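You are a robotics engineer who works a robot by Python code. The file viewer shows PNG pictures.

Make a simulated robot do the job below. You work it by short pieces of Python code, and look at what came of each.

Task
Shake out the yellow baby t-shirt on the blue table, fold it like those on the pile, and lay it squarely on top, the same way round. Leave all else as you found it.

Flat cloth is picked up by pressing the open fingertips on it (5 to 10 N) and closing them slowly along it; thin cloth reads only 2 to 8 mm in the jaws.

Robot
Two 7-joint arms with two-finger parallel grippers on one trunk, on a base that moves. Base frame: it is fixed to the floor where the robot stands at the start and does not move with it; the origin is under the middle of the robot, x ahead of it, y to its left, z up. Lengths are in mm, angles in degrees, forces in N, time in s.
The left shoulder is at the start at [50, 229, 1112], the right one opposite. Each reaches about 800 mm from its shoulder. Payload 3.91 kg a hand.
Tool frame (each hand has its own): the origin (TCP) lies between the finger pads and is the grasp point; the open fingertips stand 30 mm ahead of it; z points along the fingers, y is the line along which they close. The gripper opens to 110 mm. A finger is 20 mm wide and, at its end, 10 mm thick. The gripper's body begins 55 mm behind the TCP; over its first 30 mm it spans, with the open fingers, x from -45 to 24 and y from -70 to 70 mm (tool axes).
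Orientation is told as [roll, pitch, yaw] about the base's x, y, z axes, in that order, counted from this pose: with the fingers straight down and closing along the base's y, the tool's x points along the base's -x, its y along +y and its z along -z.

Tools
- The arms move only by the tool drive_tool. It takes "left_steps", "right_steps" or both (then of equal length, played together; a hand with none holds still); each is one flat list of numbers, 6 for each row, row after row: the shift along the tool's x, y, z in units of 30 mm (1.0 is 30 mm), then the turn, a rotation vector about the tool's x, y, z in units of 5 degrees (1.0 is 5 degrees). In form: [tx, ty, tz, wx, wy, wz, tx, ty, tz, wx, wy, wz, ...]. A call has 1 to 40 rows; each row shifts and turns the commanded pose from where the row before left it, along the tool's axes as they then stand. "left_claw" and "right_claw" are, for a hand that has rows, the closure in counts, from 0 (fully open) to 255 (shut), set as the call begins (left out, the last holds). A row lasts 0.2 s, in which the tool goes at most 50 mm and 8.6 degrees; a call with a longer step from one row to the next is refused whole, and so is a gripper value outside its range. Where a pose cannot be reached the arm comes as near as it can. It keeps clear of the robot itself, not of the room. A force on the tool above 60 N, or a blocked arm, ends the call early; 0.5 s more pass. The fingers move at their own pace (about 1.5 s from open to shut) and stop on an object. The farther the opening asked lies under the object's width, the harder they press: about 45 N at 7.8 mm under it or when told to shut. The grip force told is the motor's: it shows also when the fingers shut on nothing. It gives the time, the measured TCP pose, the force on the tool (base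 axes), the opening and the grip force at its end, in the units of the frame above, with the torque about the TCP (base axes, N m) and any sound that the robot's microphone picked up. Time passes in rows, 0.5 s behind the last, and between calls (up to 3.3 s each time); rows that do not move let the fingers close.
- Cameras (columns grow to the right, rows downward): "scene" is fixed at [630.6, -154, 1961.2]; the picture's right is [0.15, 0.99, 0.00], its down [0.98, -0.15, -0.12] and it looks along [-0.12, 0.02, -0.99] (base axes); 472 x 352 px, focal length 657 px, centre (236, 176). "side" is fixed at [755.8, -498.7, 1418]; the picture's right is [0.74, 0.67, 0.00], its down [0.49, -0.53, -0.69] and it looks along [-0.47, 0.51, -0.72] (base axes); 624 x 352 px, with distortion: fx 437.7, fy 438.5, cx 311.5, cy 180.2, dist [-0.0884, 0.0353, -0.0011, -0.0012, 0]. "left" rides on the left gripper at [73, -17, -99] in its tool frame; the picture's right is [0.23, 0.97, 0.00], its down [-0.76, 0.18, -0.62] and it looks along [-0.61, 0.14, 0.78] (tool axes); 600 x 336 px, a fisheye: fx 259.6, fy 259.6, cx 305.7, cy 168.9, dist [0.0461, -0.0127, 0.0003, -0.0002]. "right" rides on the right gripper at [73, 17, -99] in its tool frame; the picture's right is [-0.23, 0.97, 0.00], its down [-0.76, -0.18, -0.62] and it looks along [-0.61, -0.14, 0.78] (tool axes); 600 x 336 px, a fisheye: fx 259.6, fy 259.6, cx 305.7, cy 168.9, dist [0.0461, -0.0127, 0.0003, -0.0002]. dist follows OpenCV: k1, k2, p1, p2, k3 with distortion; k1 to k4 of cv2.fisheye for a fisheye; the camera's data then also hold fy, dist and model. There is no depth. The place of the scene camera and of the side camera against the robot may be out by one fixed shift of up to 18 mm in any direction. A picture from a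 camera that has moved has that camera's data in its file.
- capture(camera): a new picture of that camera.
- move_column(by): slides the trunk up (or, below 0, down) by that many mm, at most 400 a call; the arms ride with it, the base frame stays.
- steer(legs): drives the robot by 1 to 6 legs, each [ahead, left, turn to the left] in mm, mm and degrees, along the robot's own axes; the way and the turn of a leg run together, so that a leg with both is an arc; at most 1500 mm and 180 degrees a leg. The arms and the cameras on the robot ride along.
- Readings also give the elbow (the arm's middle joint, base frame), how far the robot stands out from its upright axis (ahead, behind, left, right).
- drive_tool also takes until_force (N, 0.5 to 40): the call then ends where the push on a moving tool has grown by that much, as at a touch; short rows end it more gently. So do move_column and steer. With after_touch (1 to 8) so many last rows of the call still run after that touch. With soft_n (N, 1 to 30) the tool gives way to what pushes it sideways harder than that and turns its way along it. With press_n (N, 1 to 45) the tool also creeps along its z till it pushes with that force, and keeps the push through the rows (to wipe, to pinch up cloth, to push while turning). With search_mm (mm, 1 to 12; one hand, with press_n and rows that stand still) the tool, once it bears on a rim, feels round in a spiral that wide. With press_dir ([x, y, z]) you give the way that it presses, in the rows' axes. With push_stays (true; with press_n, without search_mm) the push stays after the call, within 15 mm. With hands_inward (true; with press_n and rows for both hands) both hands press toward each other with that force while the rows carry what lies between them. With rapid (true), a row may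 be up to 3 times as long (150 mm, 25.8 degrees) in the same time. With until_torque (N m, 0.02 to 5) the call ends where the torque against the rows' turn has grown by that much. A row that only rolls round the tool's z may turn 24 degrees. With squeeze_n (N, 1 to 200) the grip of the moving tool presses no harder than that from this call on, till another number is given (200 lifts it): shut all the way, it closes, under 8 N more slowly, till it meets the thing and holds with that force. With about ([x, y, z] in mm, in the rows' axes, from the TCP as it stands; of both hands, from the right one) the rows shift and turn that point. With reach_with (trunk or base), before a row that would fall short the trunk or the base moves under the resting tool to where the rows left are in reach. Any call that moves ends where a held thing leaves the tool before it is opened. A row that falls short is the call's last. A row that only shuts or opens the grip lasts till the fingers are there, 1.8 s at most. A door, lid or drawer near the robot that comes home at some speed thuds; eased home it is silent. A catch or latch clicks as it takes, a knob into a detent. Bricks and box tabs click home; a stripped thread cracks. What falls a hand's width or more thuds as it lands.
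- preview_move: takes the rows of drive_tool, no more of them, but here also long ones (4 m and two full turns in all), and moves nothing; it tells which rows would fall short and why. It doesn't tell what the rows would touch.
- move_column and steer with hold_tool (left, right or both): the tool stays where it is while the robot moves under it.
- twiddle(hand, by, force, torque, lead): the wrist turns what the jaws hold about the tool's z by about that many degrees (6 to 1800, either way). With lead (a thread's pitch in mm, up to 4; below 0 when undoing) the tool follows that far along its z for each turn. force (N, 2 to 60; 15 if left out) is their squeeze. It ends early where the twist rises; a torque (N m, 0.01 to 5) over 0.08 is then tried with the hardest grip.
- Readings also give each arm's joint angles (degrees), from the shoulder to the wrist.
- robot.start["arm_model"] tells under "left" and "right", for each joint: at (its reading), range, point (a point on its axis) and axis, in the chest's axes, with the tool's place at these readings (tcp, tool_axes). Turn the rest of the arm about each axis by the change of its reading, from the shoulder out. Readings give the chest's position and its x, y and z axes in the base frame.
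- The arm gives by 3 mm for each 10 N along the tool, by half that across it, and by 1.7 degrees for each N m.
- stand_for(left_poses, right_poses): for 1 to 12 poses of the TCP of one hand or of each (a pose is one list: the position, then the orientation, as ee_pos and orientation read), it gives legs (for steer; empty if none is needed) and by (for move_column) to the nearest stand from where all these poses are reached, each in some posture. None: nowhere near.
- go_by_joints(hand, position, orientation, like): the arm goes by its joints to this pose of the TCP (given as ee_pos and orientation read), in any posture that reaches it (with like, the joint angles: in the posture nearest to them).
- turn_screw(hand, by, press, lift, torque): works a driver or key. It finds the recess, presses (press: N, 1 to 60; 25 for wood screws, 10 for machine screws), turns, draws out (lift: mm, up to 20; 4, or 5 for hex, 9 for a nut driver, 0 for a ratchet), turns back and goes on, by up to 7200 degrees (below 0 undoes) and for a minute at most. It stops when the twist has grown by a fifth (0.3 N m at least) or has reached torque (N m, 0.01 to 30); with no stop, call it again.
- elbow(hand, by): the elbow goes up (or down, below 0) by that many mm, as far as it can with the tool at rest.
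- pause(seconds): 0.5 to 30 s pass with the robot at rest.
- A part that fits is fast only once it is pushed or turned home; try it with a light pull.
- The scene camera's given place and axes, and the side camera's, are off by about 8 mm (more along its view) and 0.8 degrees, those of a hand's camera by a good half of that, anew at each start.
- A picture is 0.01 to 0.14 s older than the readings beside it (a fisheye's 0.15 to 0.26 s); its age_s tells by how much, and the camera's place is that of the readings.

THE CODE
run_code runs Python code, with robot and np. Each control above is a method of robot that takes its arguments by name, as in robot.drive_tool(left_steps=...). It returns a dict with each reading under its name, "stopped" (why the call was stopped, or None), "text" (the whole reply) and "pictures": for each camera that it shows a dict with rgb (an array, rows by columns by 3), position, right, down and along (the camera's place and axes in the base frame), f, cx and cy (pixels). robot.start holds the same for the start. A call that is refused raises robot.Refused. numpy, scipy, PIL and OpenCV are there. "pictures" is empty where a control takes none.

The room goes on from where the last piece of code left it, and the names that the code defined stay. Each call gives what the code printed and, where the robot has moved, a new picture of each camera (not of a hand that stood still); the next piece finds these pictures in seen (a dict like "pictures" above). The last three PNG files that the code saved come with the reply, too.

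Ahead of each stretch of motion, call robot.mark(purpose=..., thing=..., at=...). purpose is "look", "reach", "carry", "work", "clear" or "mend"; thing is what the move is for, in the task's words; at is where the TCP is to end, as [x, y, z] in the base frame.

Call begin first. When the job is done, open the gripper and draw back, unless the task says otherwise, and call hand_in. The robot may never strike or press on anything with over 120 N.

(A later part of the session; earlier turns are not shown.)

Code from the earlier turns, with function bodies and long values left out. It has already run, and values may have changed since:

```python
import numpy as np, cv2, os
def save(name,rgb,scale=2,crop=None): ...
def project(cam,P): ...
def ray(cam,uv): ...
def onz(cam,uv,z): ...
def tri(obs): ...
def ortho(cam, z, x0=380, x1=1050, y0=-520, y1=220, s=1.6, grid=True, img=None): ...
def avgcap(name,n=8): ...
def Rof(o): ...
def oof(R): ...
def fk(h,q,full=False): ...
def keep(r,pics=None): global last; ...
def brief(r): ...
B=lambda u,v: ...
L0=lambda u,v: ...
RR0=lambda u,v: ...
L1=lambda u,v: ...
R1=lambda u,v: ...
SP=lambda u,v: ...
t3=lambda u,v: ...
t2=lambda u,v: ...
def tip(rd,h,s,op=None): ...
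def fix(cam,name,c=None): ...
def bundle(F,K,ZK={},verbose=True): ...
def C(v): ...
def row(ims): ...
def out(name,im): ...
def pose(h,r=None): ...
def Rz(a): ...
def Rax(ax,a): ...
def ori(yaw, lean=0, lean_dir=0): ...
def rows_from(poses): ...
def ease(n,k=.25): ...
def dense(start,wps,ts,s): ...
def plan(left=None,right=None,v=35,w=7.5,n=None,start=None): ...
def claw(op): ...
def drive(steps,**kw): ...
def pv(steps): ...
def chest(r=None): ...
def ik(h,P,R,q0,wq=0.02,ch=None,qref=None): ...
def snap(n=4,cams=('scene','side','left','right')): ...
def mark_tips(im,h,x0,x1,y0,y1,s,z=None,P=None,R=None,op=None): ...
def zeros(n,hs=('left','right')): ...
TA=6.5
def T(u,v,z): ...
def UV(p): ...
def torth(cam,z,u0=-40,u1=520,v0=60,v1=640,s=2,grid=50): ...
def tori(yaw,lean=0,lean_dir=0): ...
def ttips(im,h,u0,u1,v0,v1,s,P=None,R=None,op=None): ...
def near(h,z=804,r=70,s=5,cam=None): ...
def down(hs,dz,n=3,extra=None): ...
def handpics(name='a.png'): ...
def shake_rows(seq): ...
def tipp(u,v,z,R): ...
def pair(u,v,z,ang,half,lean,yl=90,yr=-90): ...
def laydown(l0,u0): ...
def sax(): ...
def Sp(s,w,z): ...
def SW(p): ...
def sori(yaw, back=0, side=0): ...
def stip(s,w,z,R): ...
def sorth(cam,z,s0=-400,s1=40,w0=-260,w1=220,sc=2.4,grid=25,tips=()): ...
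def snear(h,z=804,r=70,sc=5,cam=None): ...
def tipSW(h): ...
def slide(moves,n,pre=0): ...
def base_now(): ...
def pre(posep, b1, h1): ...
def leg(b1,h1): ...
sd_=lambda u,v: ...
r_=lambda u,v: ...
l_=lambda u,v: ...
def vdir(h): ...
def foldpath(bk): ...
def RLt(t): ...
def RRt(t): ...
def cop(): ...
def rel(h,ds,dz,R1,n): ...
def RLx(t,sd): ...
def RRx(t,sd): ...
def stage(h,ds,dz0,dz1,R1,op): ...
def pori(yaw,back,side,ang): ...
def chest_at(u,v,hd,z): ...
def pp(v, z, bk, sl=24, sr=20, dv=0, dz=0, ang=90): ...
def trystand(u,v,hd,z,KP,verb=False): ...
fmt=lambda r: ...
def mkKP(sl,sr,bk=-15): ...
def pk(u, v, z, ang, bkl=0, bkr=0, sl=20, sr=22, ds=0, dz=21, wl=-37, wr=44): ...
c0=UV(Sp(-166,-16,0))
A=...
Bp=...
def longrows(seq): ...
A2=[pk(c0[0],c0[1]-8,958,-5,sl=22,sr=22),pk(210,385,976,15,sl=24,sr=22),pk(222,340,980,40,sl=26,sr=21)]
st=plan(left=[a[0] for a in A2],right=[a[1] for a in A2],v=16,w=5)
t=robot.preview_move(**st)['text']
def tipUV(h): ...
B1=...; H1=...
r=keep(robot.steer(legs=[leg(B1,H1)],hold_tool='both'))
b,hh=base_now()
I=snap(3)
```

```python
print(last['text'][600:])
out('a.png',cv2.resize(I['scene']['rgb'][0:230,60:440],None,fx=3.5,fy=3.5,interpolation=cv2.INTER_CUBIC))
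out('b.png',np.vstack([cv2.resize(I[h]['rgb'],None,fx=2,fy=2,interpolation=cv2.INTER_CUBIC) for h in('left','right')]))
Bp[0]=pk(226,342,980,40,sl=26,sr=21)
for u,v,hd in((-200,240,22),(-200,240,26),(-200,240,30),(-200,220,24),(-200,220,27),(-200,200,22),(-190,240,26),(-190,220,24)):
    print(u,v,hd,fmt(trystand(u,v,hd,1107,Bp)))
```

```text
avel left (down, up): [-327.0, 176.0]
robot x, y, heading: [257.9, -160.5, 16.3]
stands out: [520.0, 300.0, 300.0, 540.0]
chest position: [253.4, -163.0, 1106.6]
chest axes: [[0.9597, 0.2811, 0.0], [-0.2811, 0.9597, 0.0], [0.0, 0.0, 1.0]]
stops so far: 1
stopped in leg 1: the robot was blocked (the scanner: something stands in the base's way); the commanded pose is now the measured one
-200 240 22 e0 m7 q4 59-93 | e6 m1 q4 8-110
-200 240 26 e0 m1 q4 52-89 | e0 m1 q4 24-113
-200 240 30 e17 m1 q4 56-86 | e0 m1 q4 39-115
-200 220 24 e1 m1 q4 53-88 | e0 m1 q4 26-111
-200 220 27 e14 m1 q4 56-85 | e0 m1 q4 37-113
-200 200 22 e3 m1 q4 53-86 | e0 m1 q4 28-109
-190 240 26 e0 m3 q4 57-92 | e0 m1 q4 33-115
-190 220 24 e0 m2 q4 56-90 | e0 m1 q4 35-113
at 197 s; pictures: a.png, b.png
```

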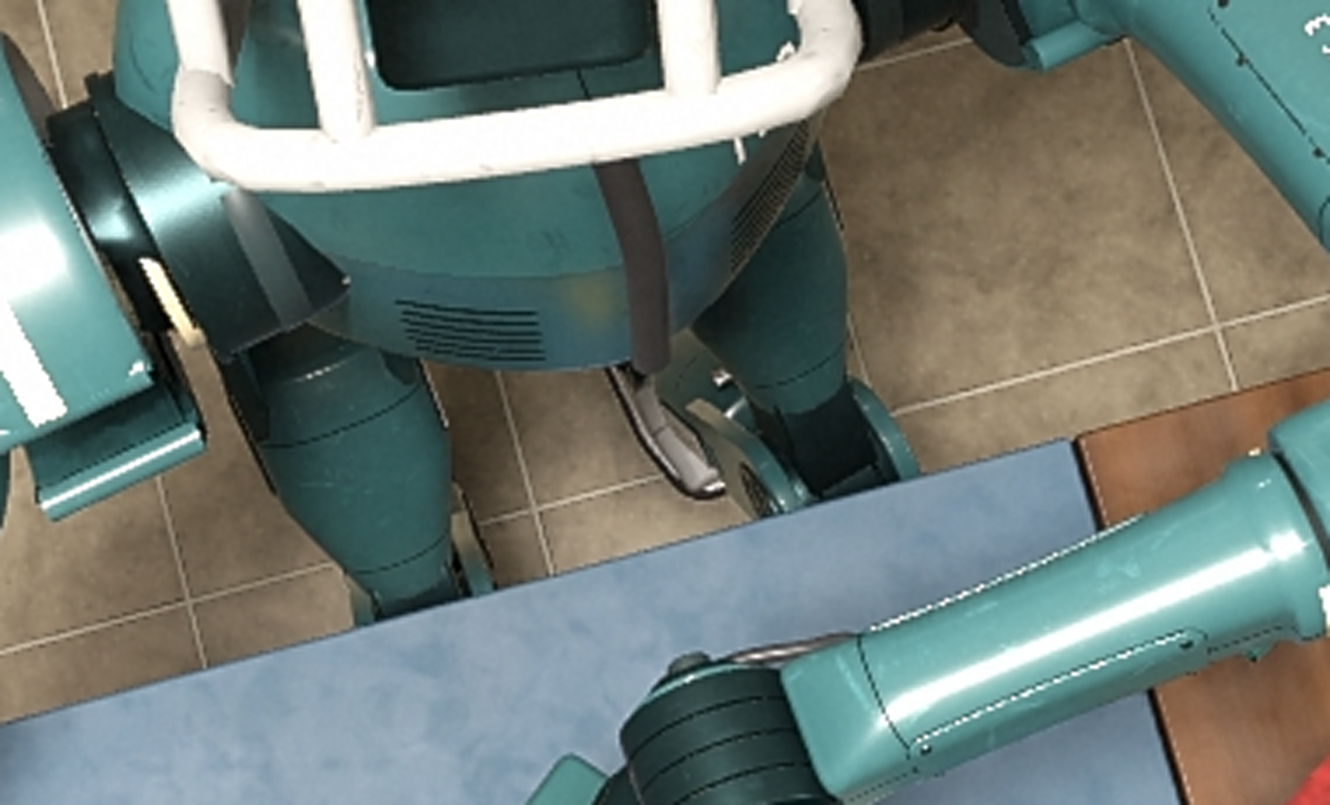

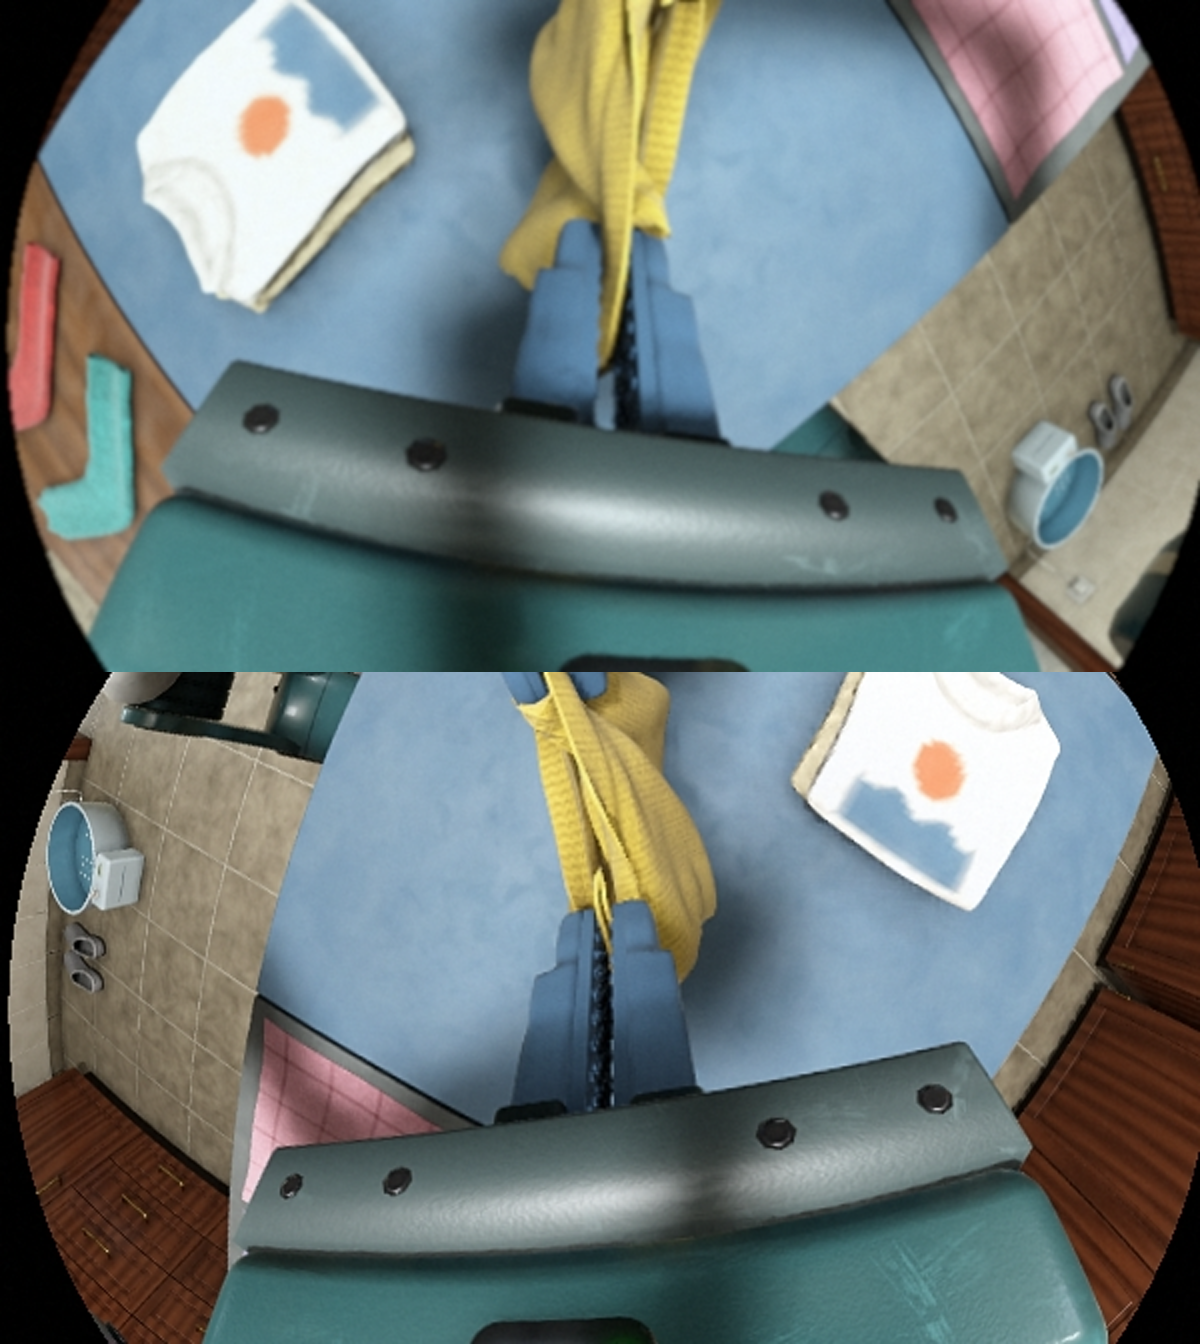

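```python
r=keep(robot.steer(legs=[[0,0,15.5]],hold_tool='both')); brief(r); print(tipUV('left'),tipUV('right'))
b,hh=base_now(); print(UV(np.r_[b,0]),hh-TA,UV(np.array(last['chest position'])))
Bq=[pk(320,292,984,68,bkl=-12,sl=25,sr=20),pk(383.5,280,982,90,bkl=-22,sl=22,sr=19),pk(383.5,240,930,90,bkl=-22,bkr=-3,sl=24,sr=17,ds=10,dz=18),
    pk(383.5,165,855,90,bkl=-25,bkr=-5,sl=28,sr=12,ds=22,dz=0),pk(383.5,140,860,90,bkl=-5,bkr=4,sl=30,sr=12,ds=22,dz=0),pk(383.5,112,860,90,bkl=0,bkr=12,sl=30,sr=12,ds=22,dz=0)]
pv(longrows(Bq))
I=snap(3)
out('b.png',np.vstack([cv2.resize(I[h]['rgb'],None,fx=2,fy=2,interpolation=cv2.INTER_CUBIC) for h in('left','right')]))
out('a.png',row([torth(I[h],836,280,490,70,320,2.6,25) for h in('left','right')]))
```

```text
stopped None; t 200.1
left_ee_pos [649.8, -178.6, 1007.4]; left_orientation [0.2, 25.7, 136.7]; left_force [0.3, -0.7, 0.5]; left_opening 6.3; left_gripper_force 28.8; left_joint angles [110.6, -10.2, -94.2, 90.3, -80.9, 59.0, 26.9]
right_ee_pos [725.9, -250.7, 1027.7]; right_orientation [-0.5, 21.0, -43.4]; right_force [-0.6, 0.7, -0.5]; right_opening 3.3; right_gripper_force 44.6; right_joint angles [90.5, 79.8, -71.7, 112.0, -62.3, 100.1, -66.4]
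robot x, y, heading [256.1, -162.8, 32.0]; chest position [253.4, -163.1, 1106.6]; 
[200.1 312.3 980.4] [252.1 374.5 999.7]
[-197.6  242.     0. ] 25.5 [-200.3  242.  1106.6]
6 rows: every row is in reach
at 200 s; pictures: scene, side, b.png, a.png
```

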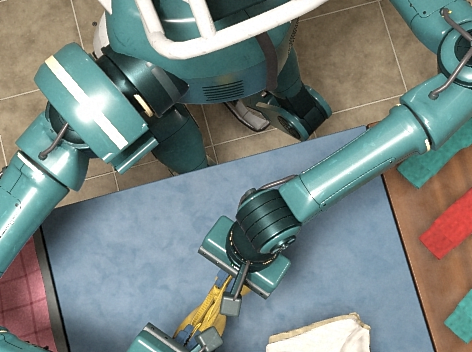

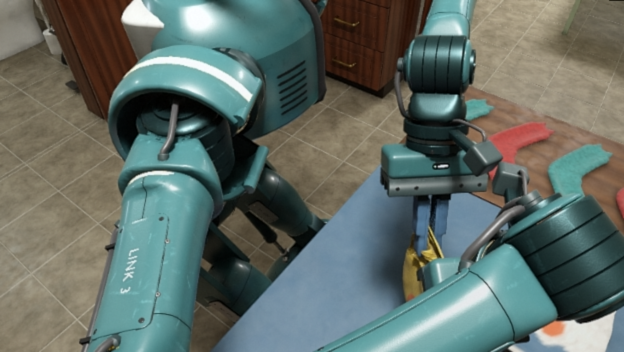

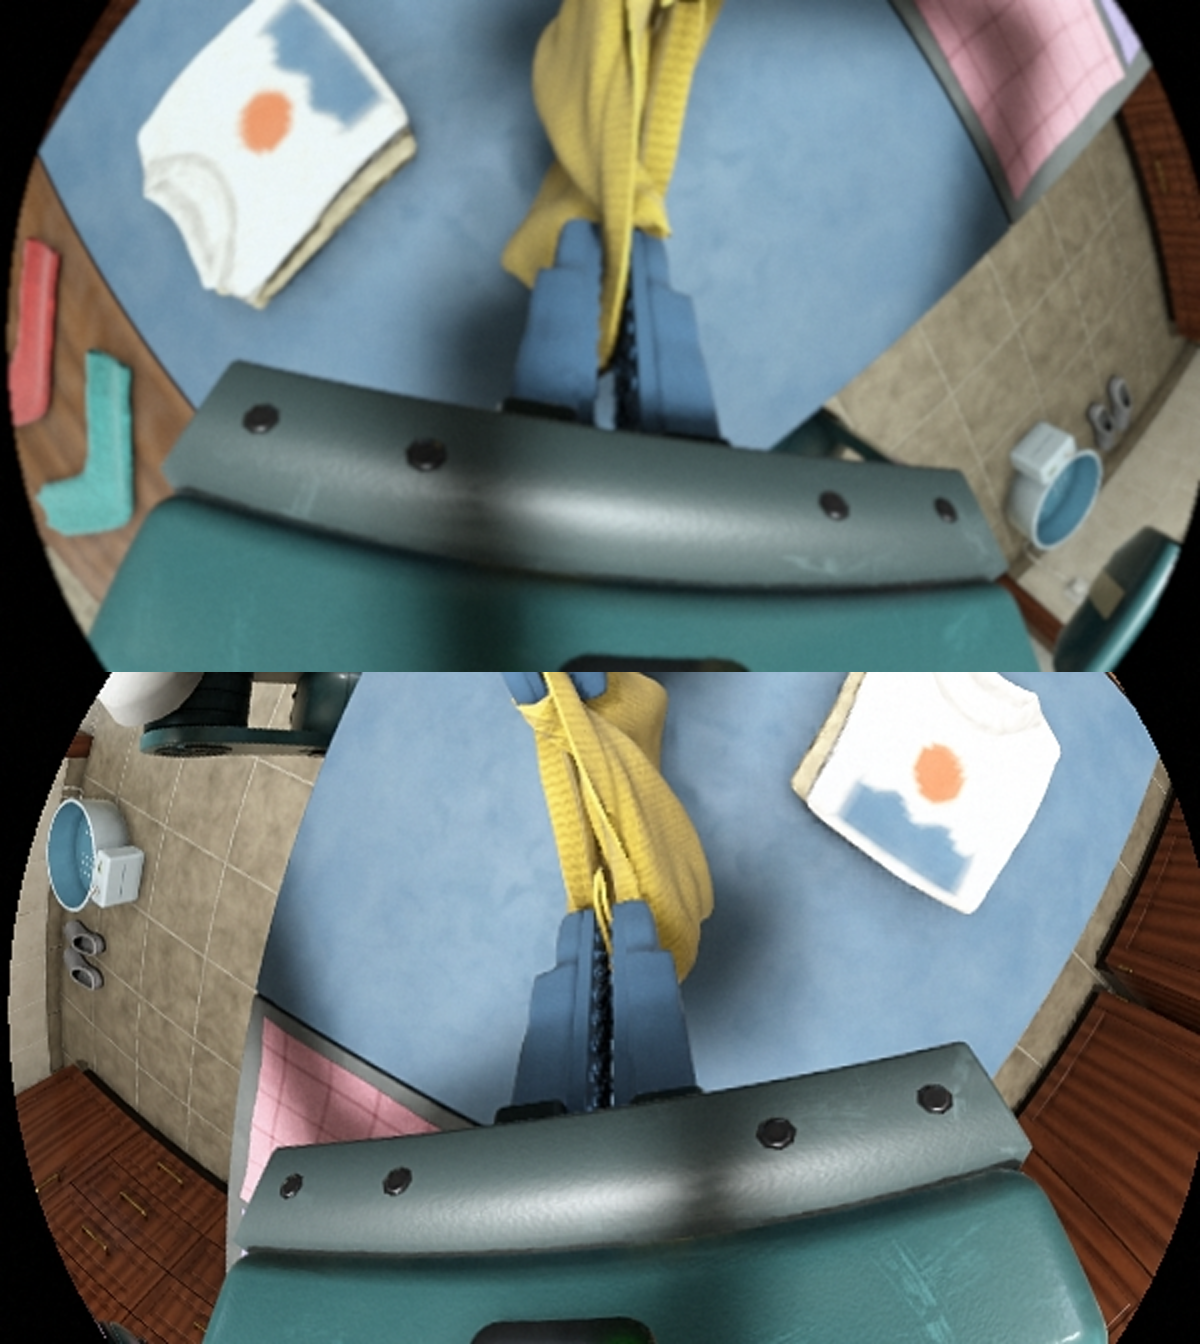

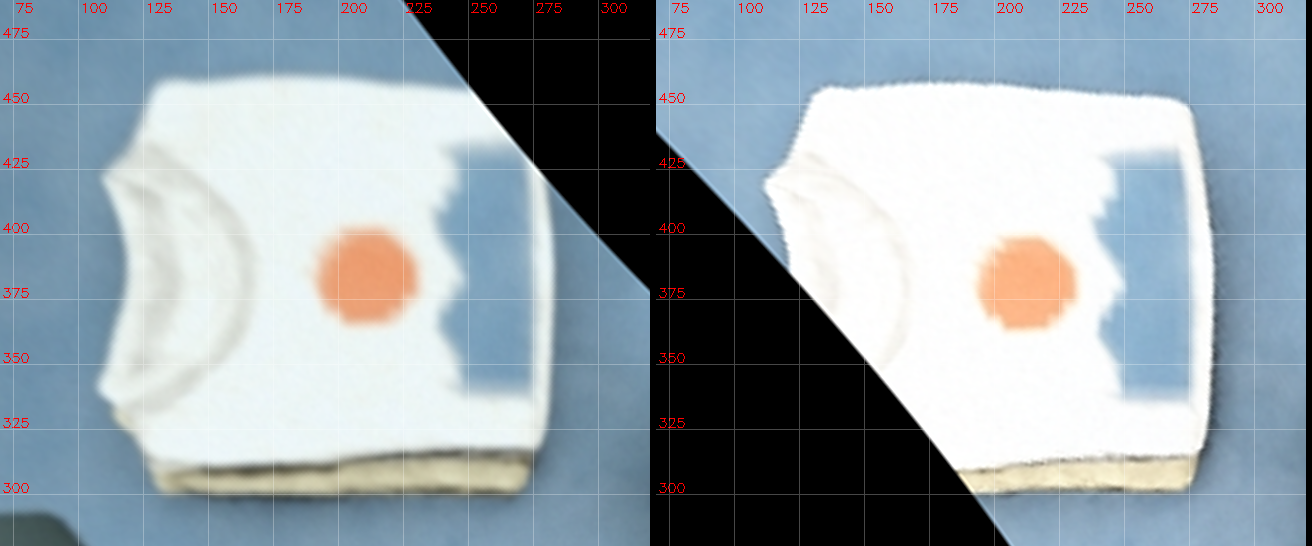

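```python
Bs=[pk(275,320,984,54,bkl=-6,sl=26,sr=21),pk(335,298,987,72,bkl=-14,sl=25,sr=20),pk(383.5,281,984,90,bkl=-22,sl=22,sr=19)]
st=plan(left=[a[0] for a in Bs],right=[a[1] for a in Bs],v=15,w=4.5); print(len(st['left_steps'])//6)
t=robot.preview_move(**st)['text']; print(t)
if 'every row' in t:
    robot.mark(purpose='carry',thing='folded yellow baby t-shirt',at=[float(x) for x in Bq[3][0][0]])
    r=drive(st); brief(r); print(tipUV('left'),tipUV('right'))
    I=snap(3)
    out('b.png',np.vstack([cv2.resize(I[h]['rgb'][:220,100:500],None,fx=3,fy=3,interpolation=cv2.INTER_CUBIC) for h in('left','right')]))
    out('a.png',row([torth(I[h],845,280,490,170,400,2.6,25) for h in('left','right')]))
    out('c.png',cv2.resize(I['side']['rgb'][120:352,344:624],None,fx=4,fy=4,interpolation=cv2.INTER_CUBIC))
```

```text
17
every row is in reach
stopped None; t 204.2
left_ee_pos [789.6, -129.8, 1009.9]; left_orientation [21.8, 22.1, -173.4]; left_force [0.2, -0.4, 0.2]; left_opening 5.9; left_gripper_force 28.2; left_joint angles [102.9, -17.7, -95.2, 55.1, -74.6, 59.0, 42.4]
right_ee_pos [891.3, -130.1, 1033.5]; right_orientation [-0.1, 18.9, 6.5]; right_force [-0.4, 0.0, -0.1]; right_opening 3.3; right_gripper_force 44.5; right_joint angles [103.3, 31.0, -97.2, 41.9, -70.3, 113.2, -140.5]
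robot x, y, heading [256.1, -162.8, 32.0]; chest position [253.4, -163.1, 1106.9]; 
[346.7 280.7 984.1] [ 427.5  281.5 1005.1]
at 206 s; pictures: scene, right, left, side, b.png, a.png, c.png
```

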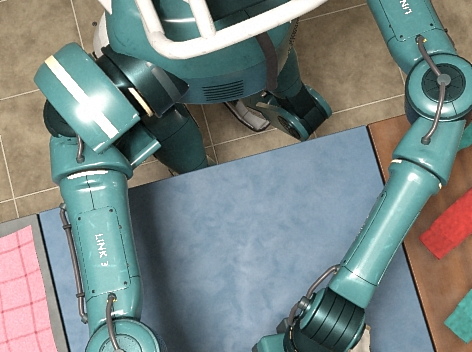

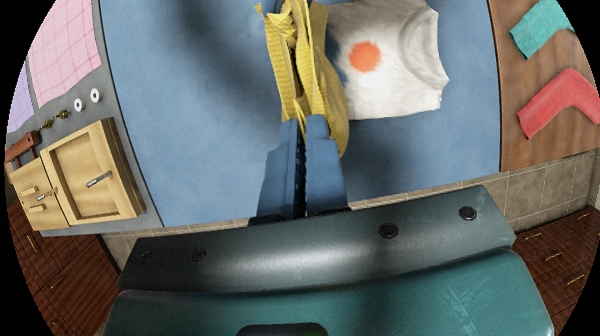

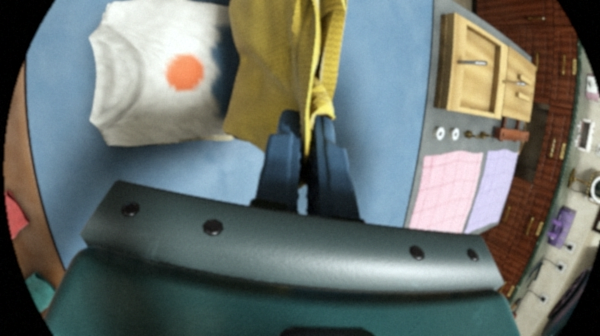

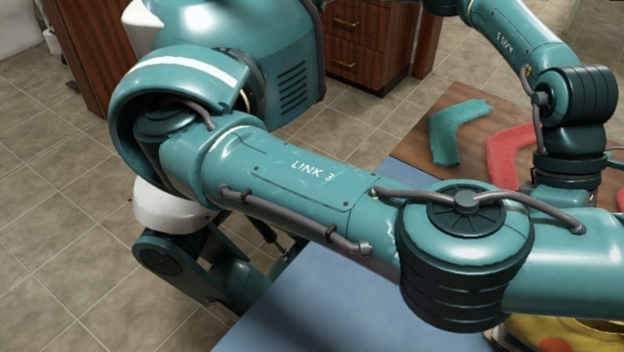

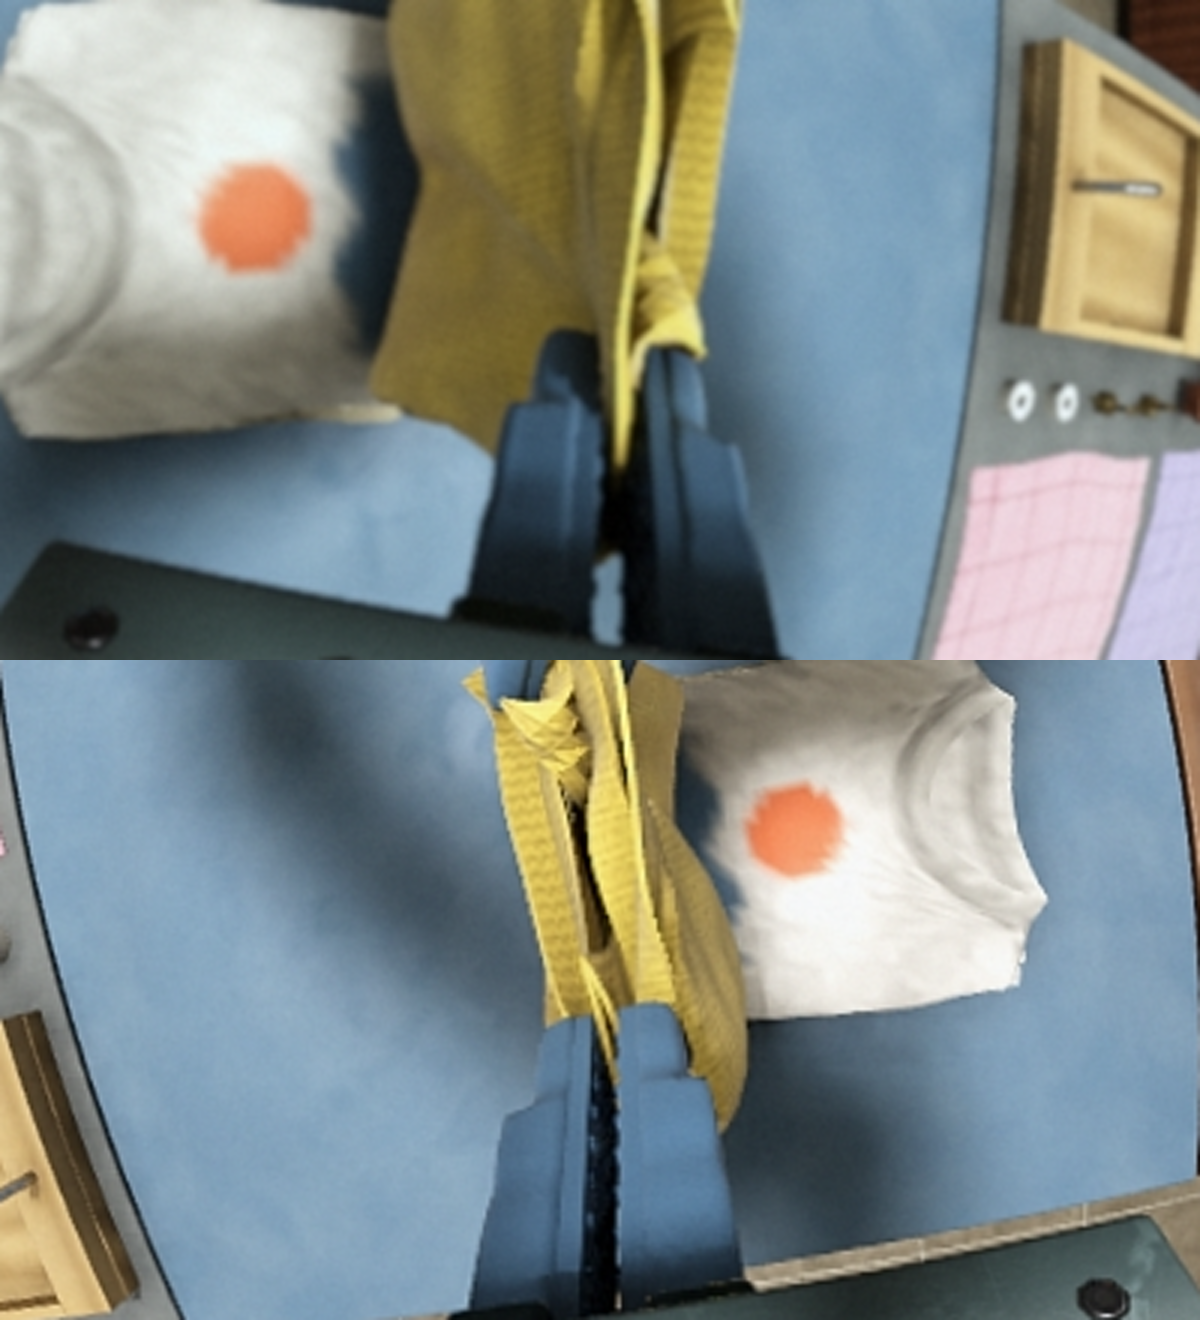

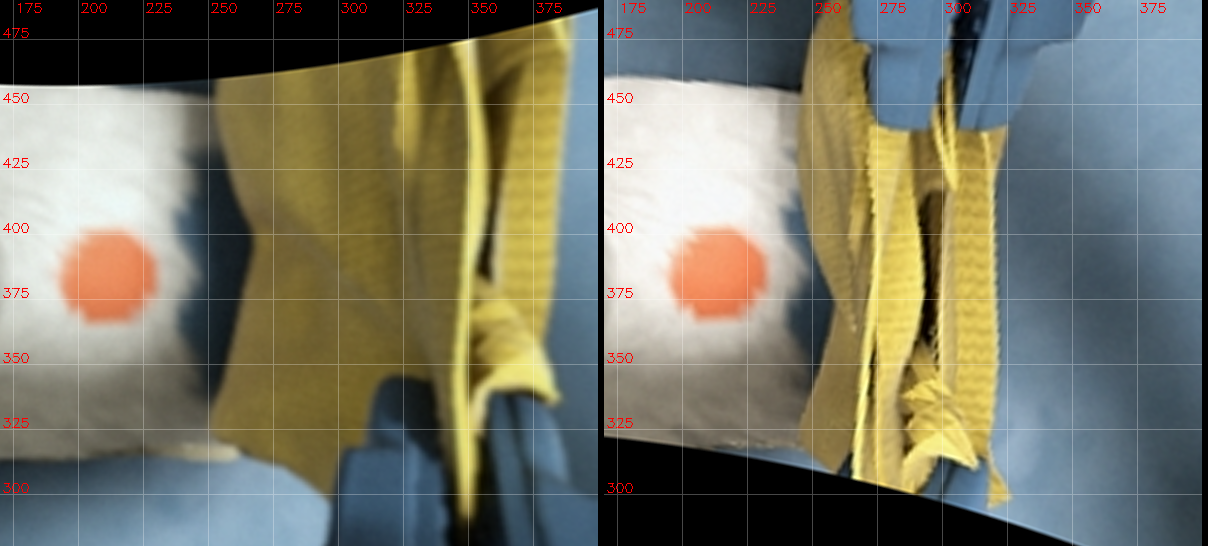

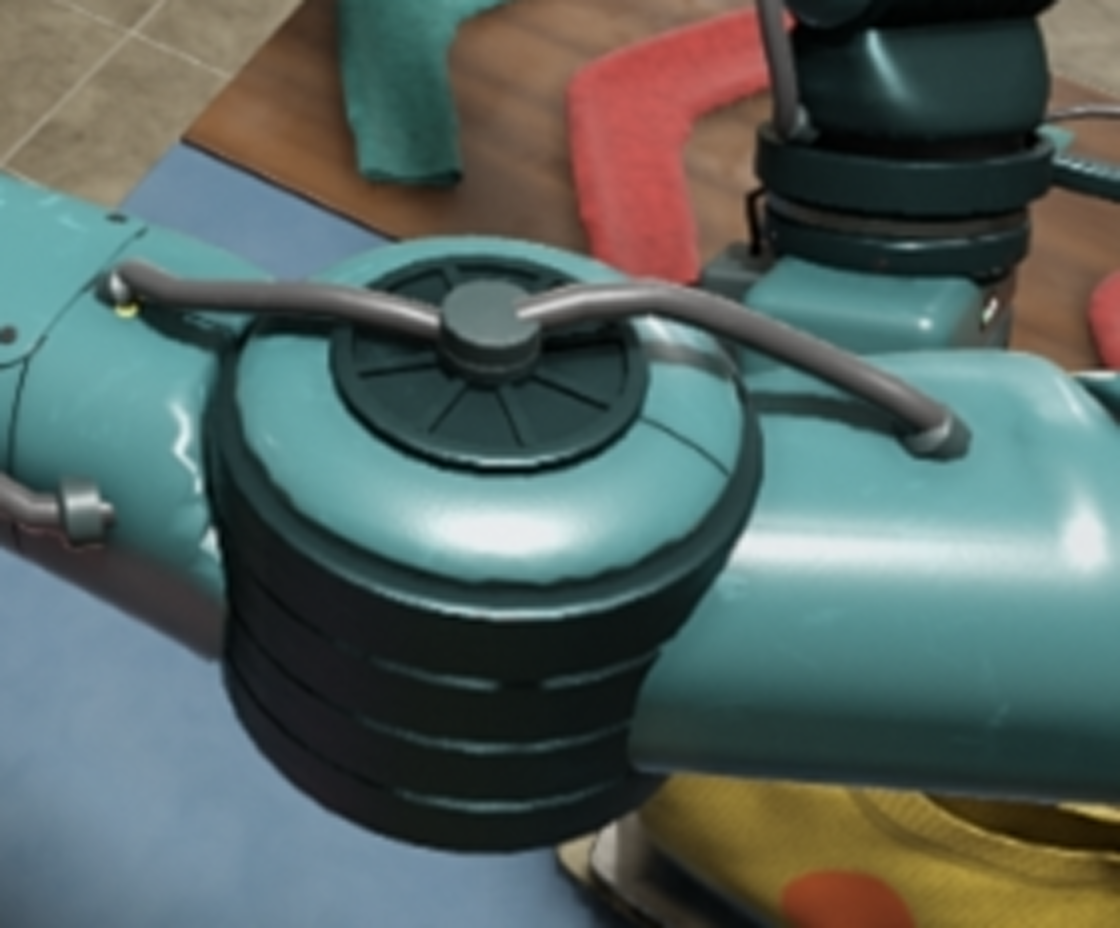

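```python
I=snap(1); I2=snap(1)
for J in (I,I2):
    print([J[c].get('age_s') for c in J])
out('a.png',row([cv2.resize(I['left']['rgb'][60:180,190:310],None,fx=6,fy=6,interpolation=cv2.INTER_CUBIC),cv2.resize(I['right']['rgb'][0:120,280:380],None,fx=6,fy=6,interpolation=cv2.INTER_CUBIC)]))
out('c.png',cv2.resize(I['side']['rgb'][292:352,470:624],None,fx=8,fy=8,interpolation=cv2.INTER_CUBIC))
P,e=tri([(I['left'],np.array([100+372/3,388/3])),(I['right'],np.array([100+685/3,22/3]))]); print(UV(P),e)
for z in(836,845,855,865): print(z,UV(onz(I['left'],np.array([100+372/3,388/3]),z)),UV(onz(I['right'],np.array([100+685/3,22/3]),z)))
```

```text
[0.056, 0.038, 0.237, 0.174]
[0.056, 0.038, 0.237, 0.174]
[332.2 246.2 890.8] [array([0.3, 0.7]), array([0.4, 0.6])]
836 [323.5 252.8 836. ] [317.5 242.8 836. ]
845 [325.  251.7 845. ] [319.8 243.4 845. ]
855 [326.7 250.4 855. ] [322.4 244.  855. ]
865 [328.4 249.1 865. ] [325.  244.7 865. ]
at 206 s; pictures: a.png, c.png
```

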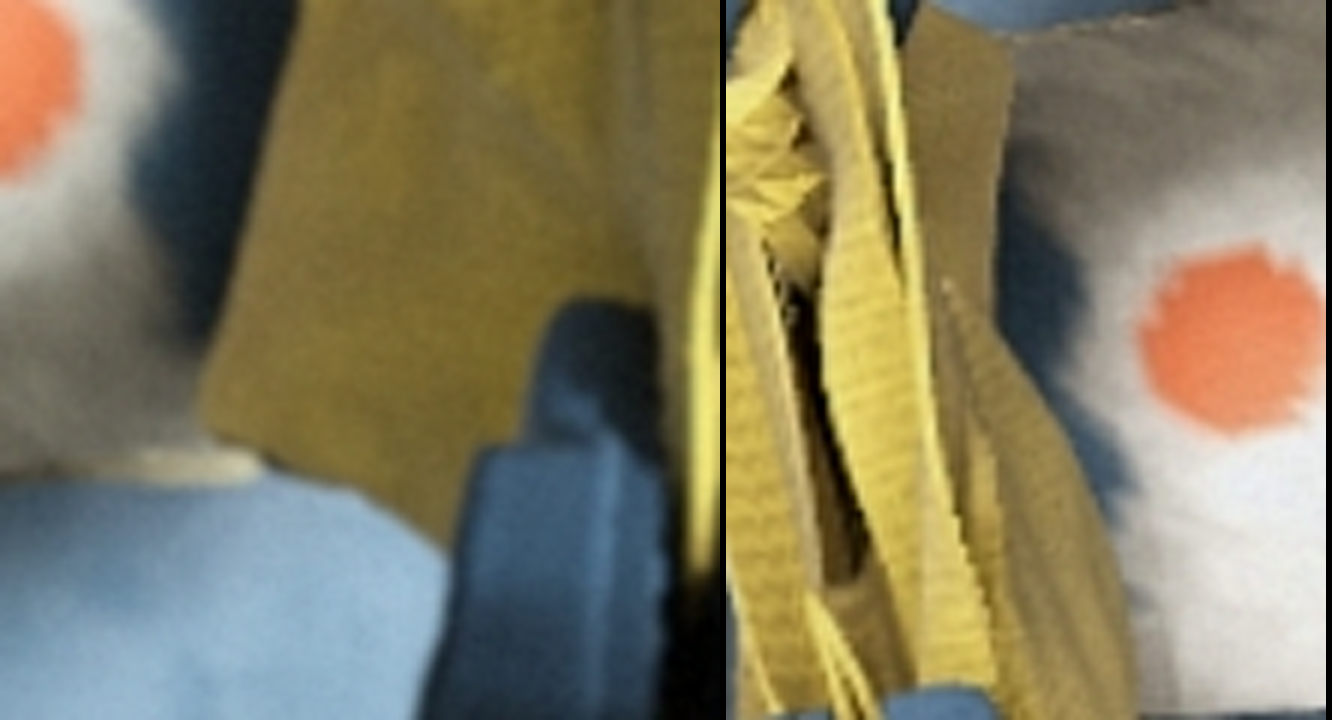

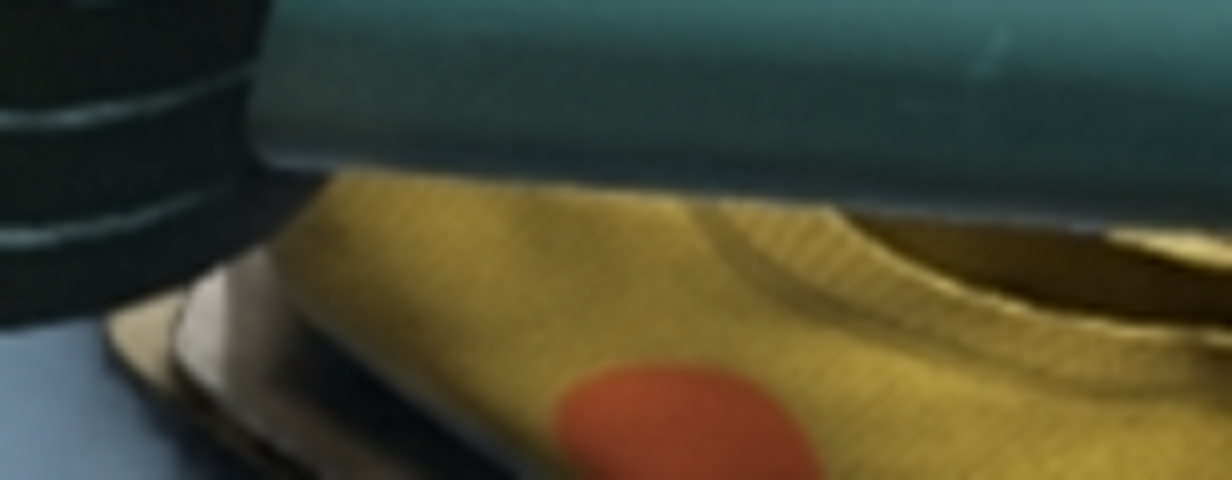

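```python
a=np.array([190+200/6,60+415/6]); b_=np.array([280+(1015-726)/6,45/6])
for sd in ((470+268/8,292+255/8),(470+300/8,292+200/8),(470+275/8,292+275/8)):
    P,e=tri([(I['left'],a),(I['right'],b_),(I['side'],np.array(sd))]); print(UV(P),e)
for px in ((268,255),(310,310),(420,390),(530,470)):
    uv=np.array([470+px[0]/8,292+px[1]/8]); print(px,[UV(onz(I['side'],uv,z)) for z in (845,860,875)])
print(UV(I['left']['position']),UV(I['right']['position']),UV(I['side']['position']))
```

```text
[322.  248.6 838.6] [array([-2.9,  2. ]), array([-3.9,  3.8]), array([-0.1, -2. ])]
[324.  247.3 853.8] [array([-2.5,  2.8]), array([-2.4,  2. ]), array([ 1., -0.])]
[322.7 249.1 836.8] [array([-2.6,  1.1]), array([-4.2,  4.8]), array([-1.1, -3.4])]
(268, 255) [array([322.6, 255.8, 845. ]), array([321. , 265.8, 860. ]), array([319.4, 275.7, 875. ])]
(310, 310) [array([332.4, 261.6, 845. ]), array([330.6, 271.4, 860. ]), array([328.8, 281.2, 875. ])]
(420, 390) [array([353.6, 264.9, 845. ]), array([351.2, 274.6, 860. ]), array([348.9, 284.3, 875. ])]
(530, 470) [array([374.2, 268.1, 845. ]), array([371.3, 277.7, 860. ]), array([368.4, 287.4, 875. ])]
[ 371.7  217.1 1117.2] [ 399.1  263.7 1152.1] [ 262.4  639.4 1422.1]
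at 206 s; pictures: none, as the robot has not moved
```

```python
UC=379
Bs=[pk(UC+2,303,983,90,bkl=-29,bkr=-3,sl=22,sr=18),pk(UC,314,972,90,bkl=-33,bkr=-6,sl=22,sr=18),pk(UC,302,962,90,bkl=-32,bkr=-6,sl=22,sr=18),pk(UC,258,955,90,bkl=-28,bkr=-5,sl=23,sr=17,ds=5,dz=20)]
st=plan(left=[a[0] for a in Bs],right=[a[1] for a in Bs],v=11,w=3.5); print(len(st['left_steps'])//6)
t=robot.preview_move(**st)['text']; print(t)
def look():
    global I
    I=snap(3)
    out('b.png',np.vstack([cv2.resize(I[h]['rgb'][:220,100:500],None,fx=3,fy=3,interpolation=cv2.INTER_CUBIC) for h in('left','right')]))
    out('a.png',row([torth(I[h],845,280,490,90,330,2.0,25) for h in('left','right','side')]))
    out('c.png',cv2.resize(I['side']['rgb'][212:352,444:624],None,fx=6,fy=6,interpolation=cv2.INTER_CUBIC))
if 'every row' in t:
    r=drive(st); brief(r); print(tipUV('left'),tipUV('right')); look()
```

```text
12
every row is in reach
stopped None; t 209.2
left_ee_pos [782.0, -105.0, 979.4]; left_orientation [28.5, 22.8, -173.5]; left_force [0.5, -0.1, 0.3]; left_opening 5.9; left_gripper_force 27.9; left_joint angles [97.2, -9.4, -95.0, 63.6, -75.4, 52.1, 39.2]
right_ee_pos [881.9, -99.5, 1002.7]; right_orientation [-5.0, 17.2, 6.6]; right_force [-0.5, 0.1, -0.1]; right_opening 3.3; right_gripper_force 44.8; right_joint angles [102.2, 26.4, -102.7, 42.7, -69.6, 109.4, -138.4]
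robot x, y, heading [256.1, -162.8, 32.0]; chest position [253.4, -163.1, 1106.6]; 
[341.7 258.4 955.1] [422.5 252.6 974.2]
at 209 s; pictures: scene, right, left, side, b.png, a.png, c.png
```

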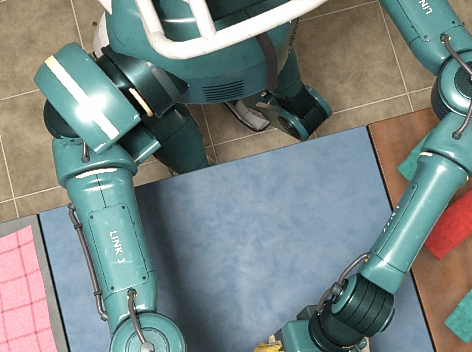

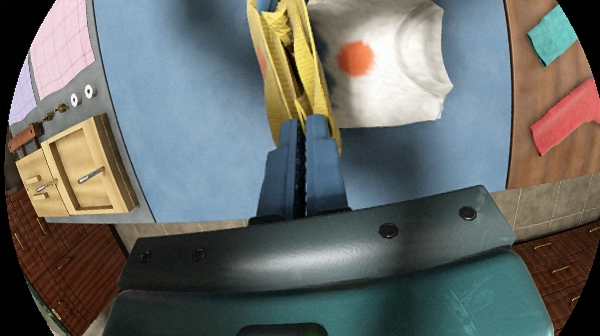

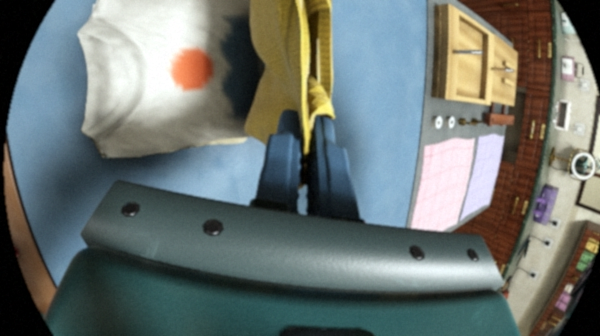

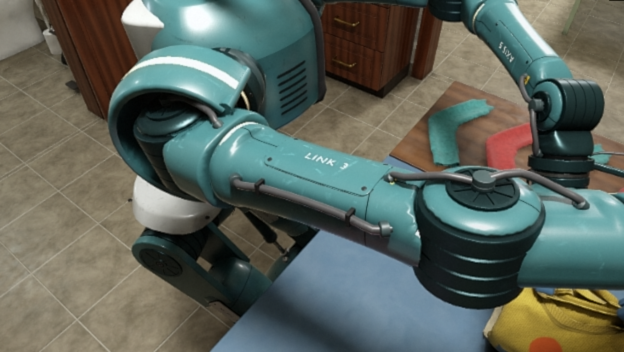

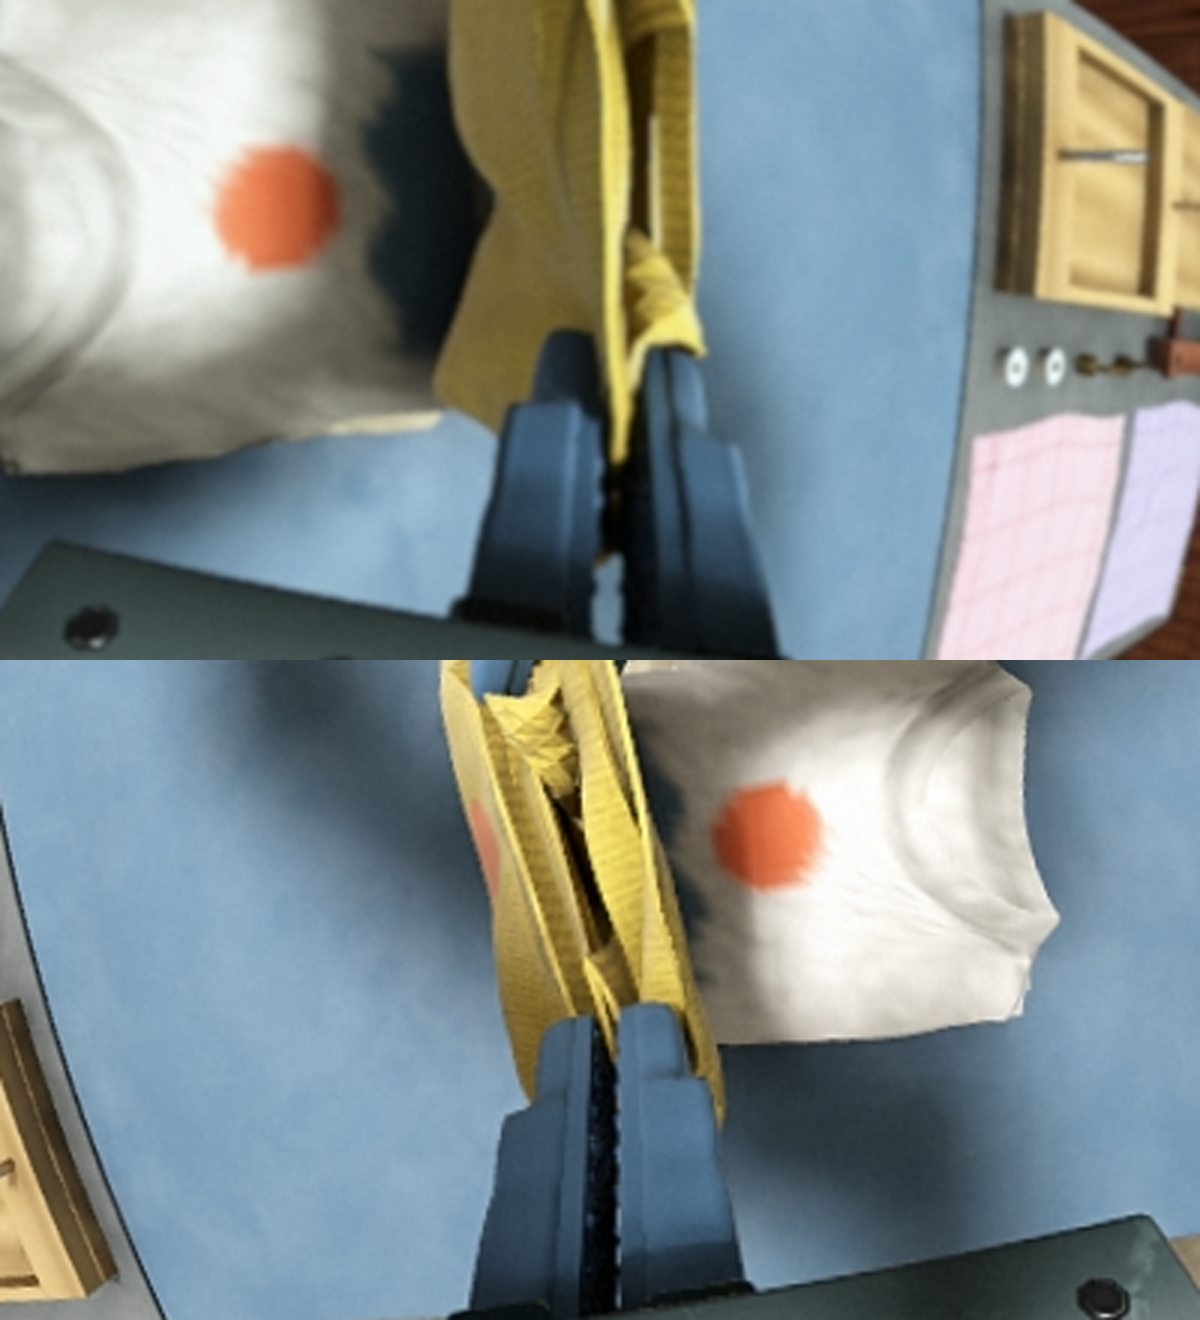

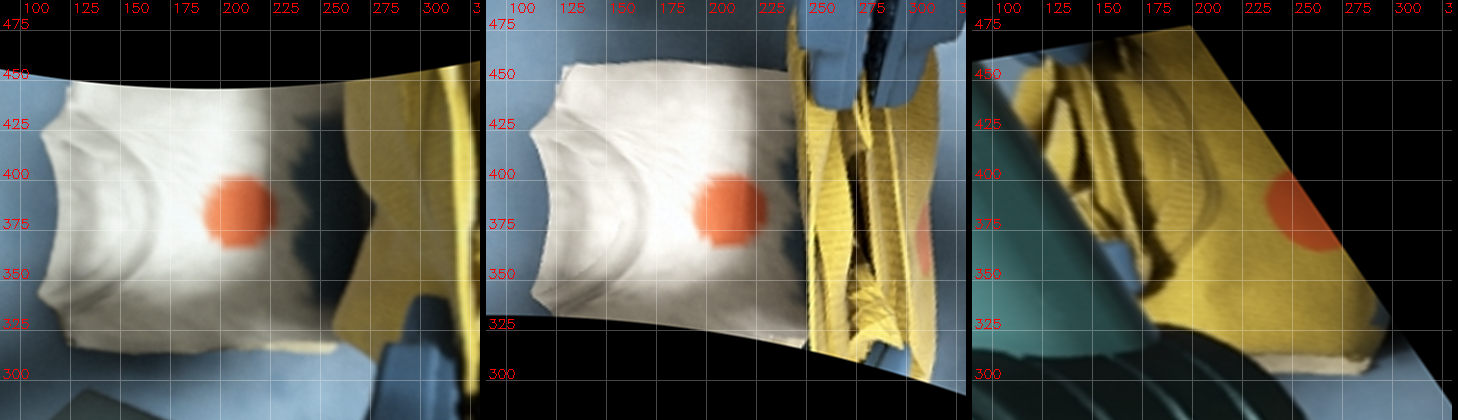

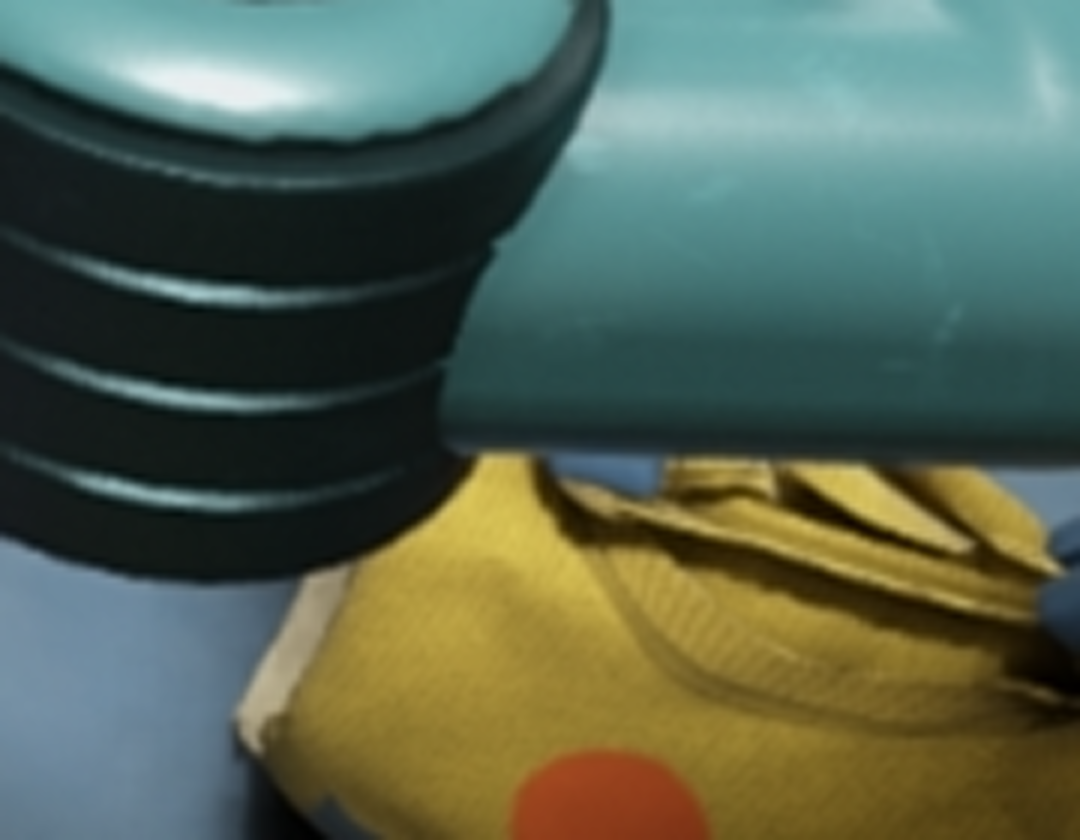

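```python
Bs=[pk(UC,228,948,90,bkl=-27,bkr=-5,sl=23,sr=17,ds=9,dz=18),pk(UC,196,925,90,bkl=-25,bkr=-4,sl=24,sr=15,ds=14,dz=14)]
st=plan(left=[a[0] for a in Bs],right=[a[1] for a in Bs],v=13,w=3.5); print(len(st['left_steps'])//6)
t=robot.preview_move(**st)['text']; print(t)
if 'every row' in t:
    r=drive(st); brief(r); print(tipUV('left'),tipUV('right')); look()
```

```text
8
every row is in reach
stopped None; t 211.3
left_ee_pos [774.4, -44.6, 949.9]; left_orientation [24.5, 23.9, -173.5]; left_force [1.5, -0.2, 0.3]; left_opening 5.9; left_gripper_force 27.7; left_joint angles [96.2, -1.5, -98.6, 70.1, -78.9, 50.2, 39.0]
right_ee_pos [874.2, -29.9, 968.5]; right_orientation [-4.0, 14.9, 6.4]; right_force [-1.3, 0.1, -0.3]; right_opening 3.3; right_gripper_force 44.7; right_joint angles [97.5, 14.6, -102.1, 31.1, -70.6, 104.8, -138.1]
robot x, y, heading [256.1, -162.8, 32.0]; chest position [253.4, -163.1, 1106.6]; 
[341.8 195.7 924.9] [423.9 182.  939.6]
at 211 s; pictures: scene, right, left, side, b.png, a.png, c.png
```

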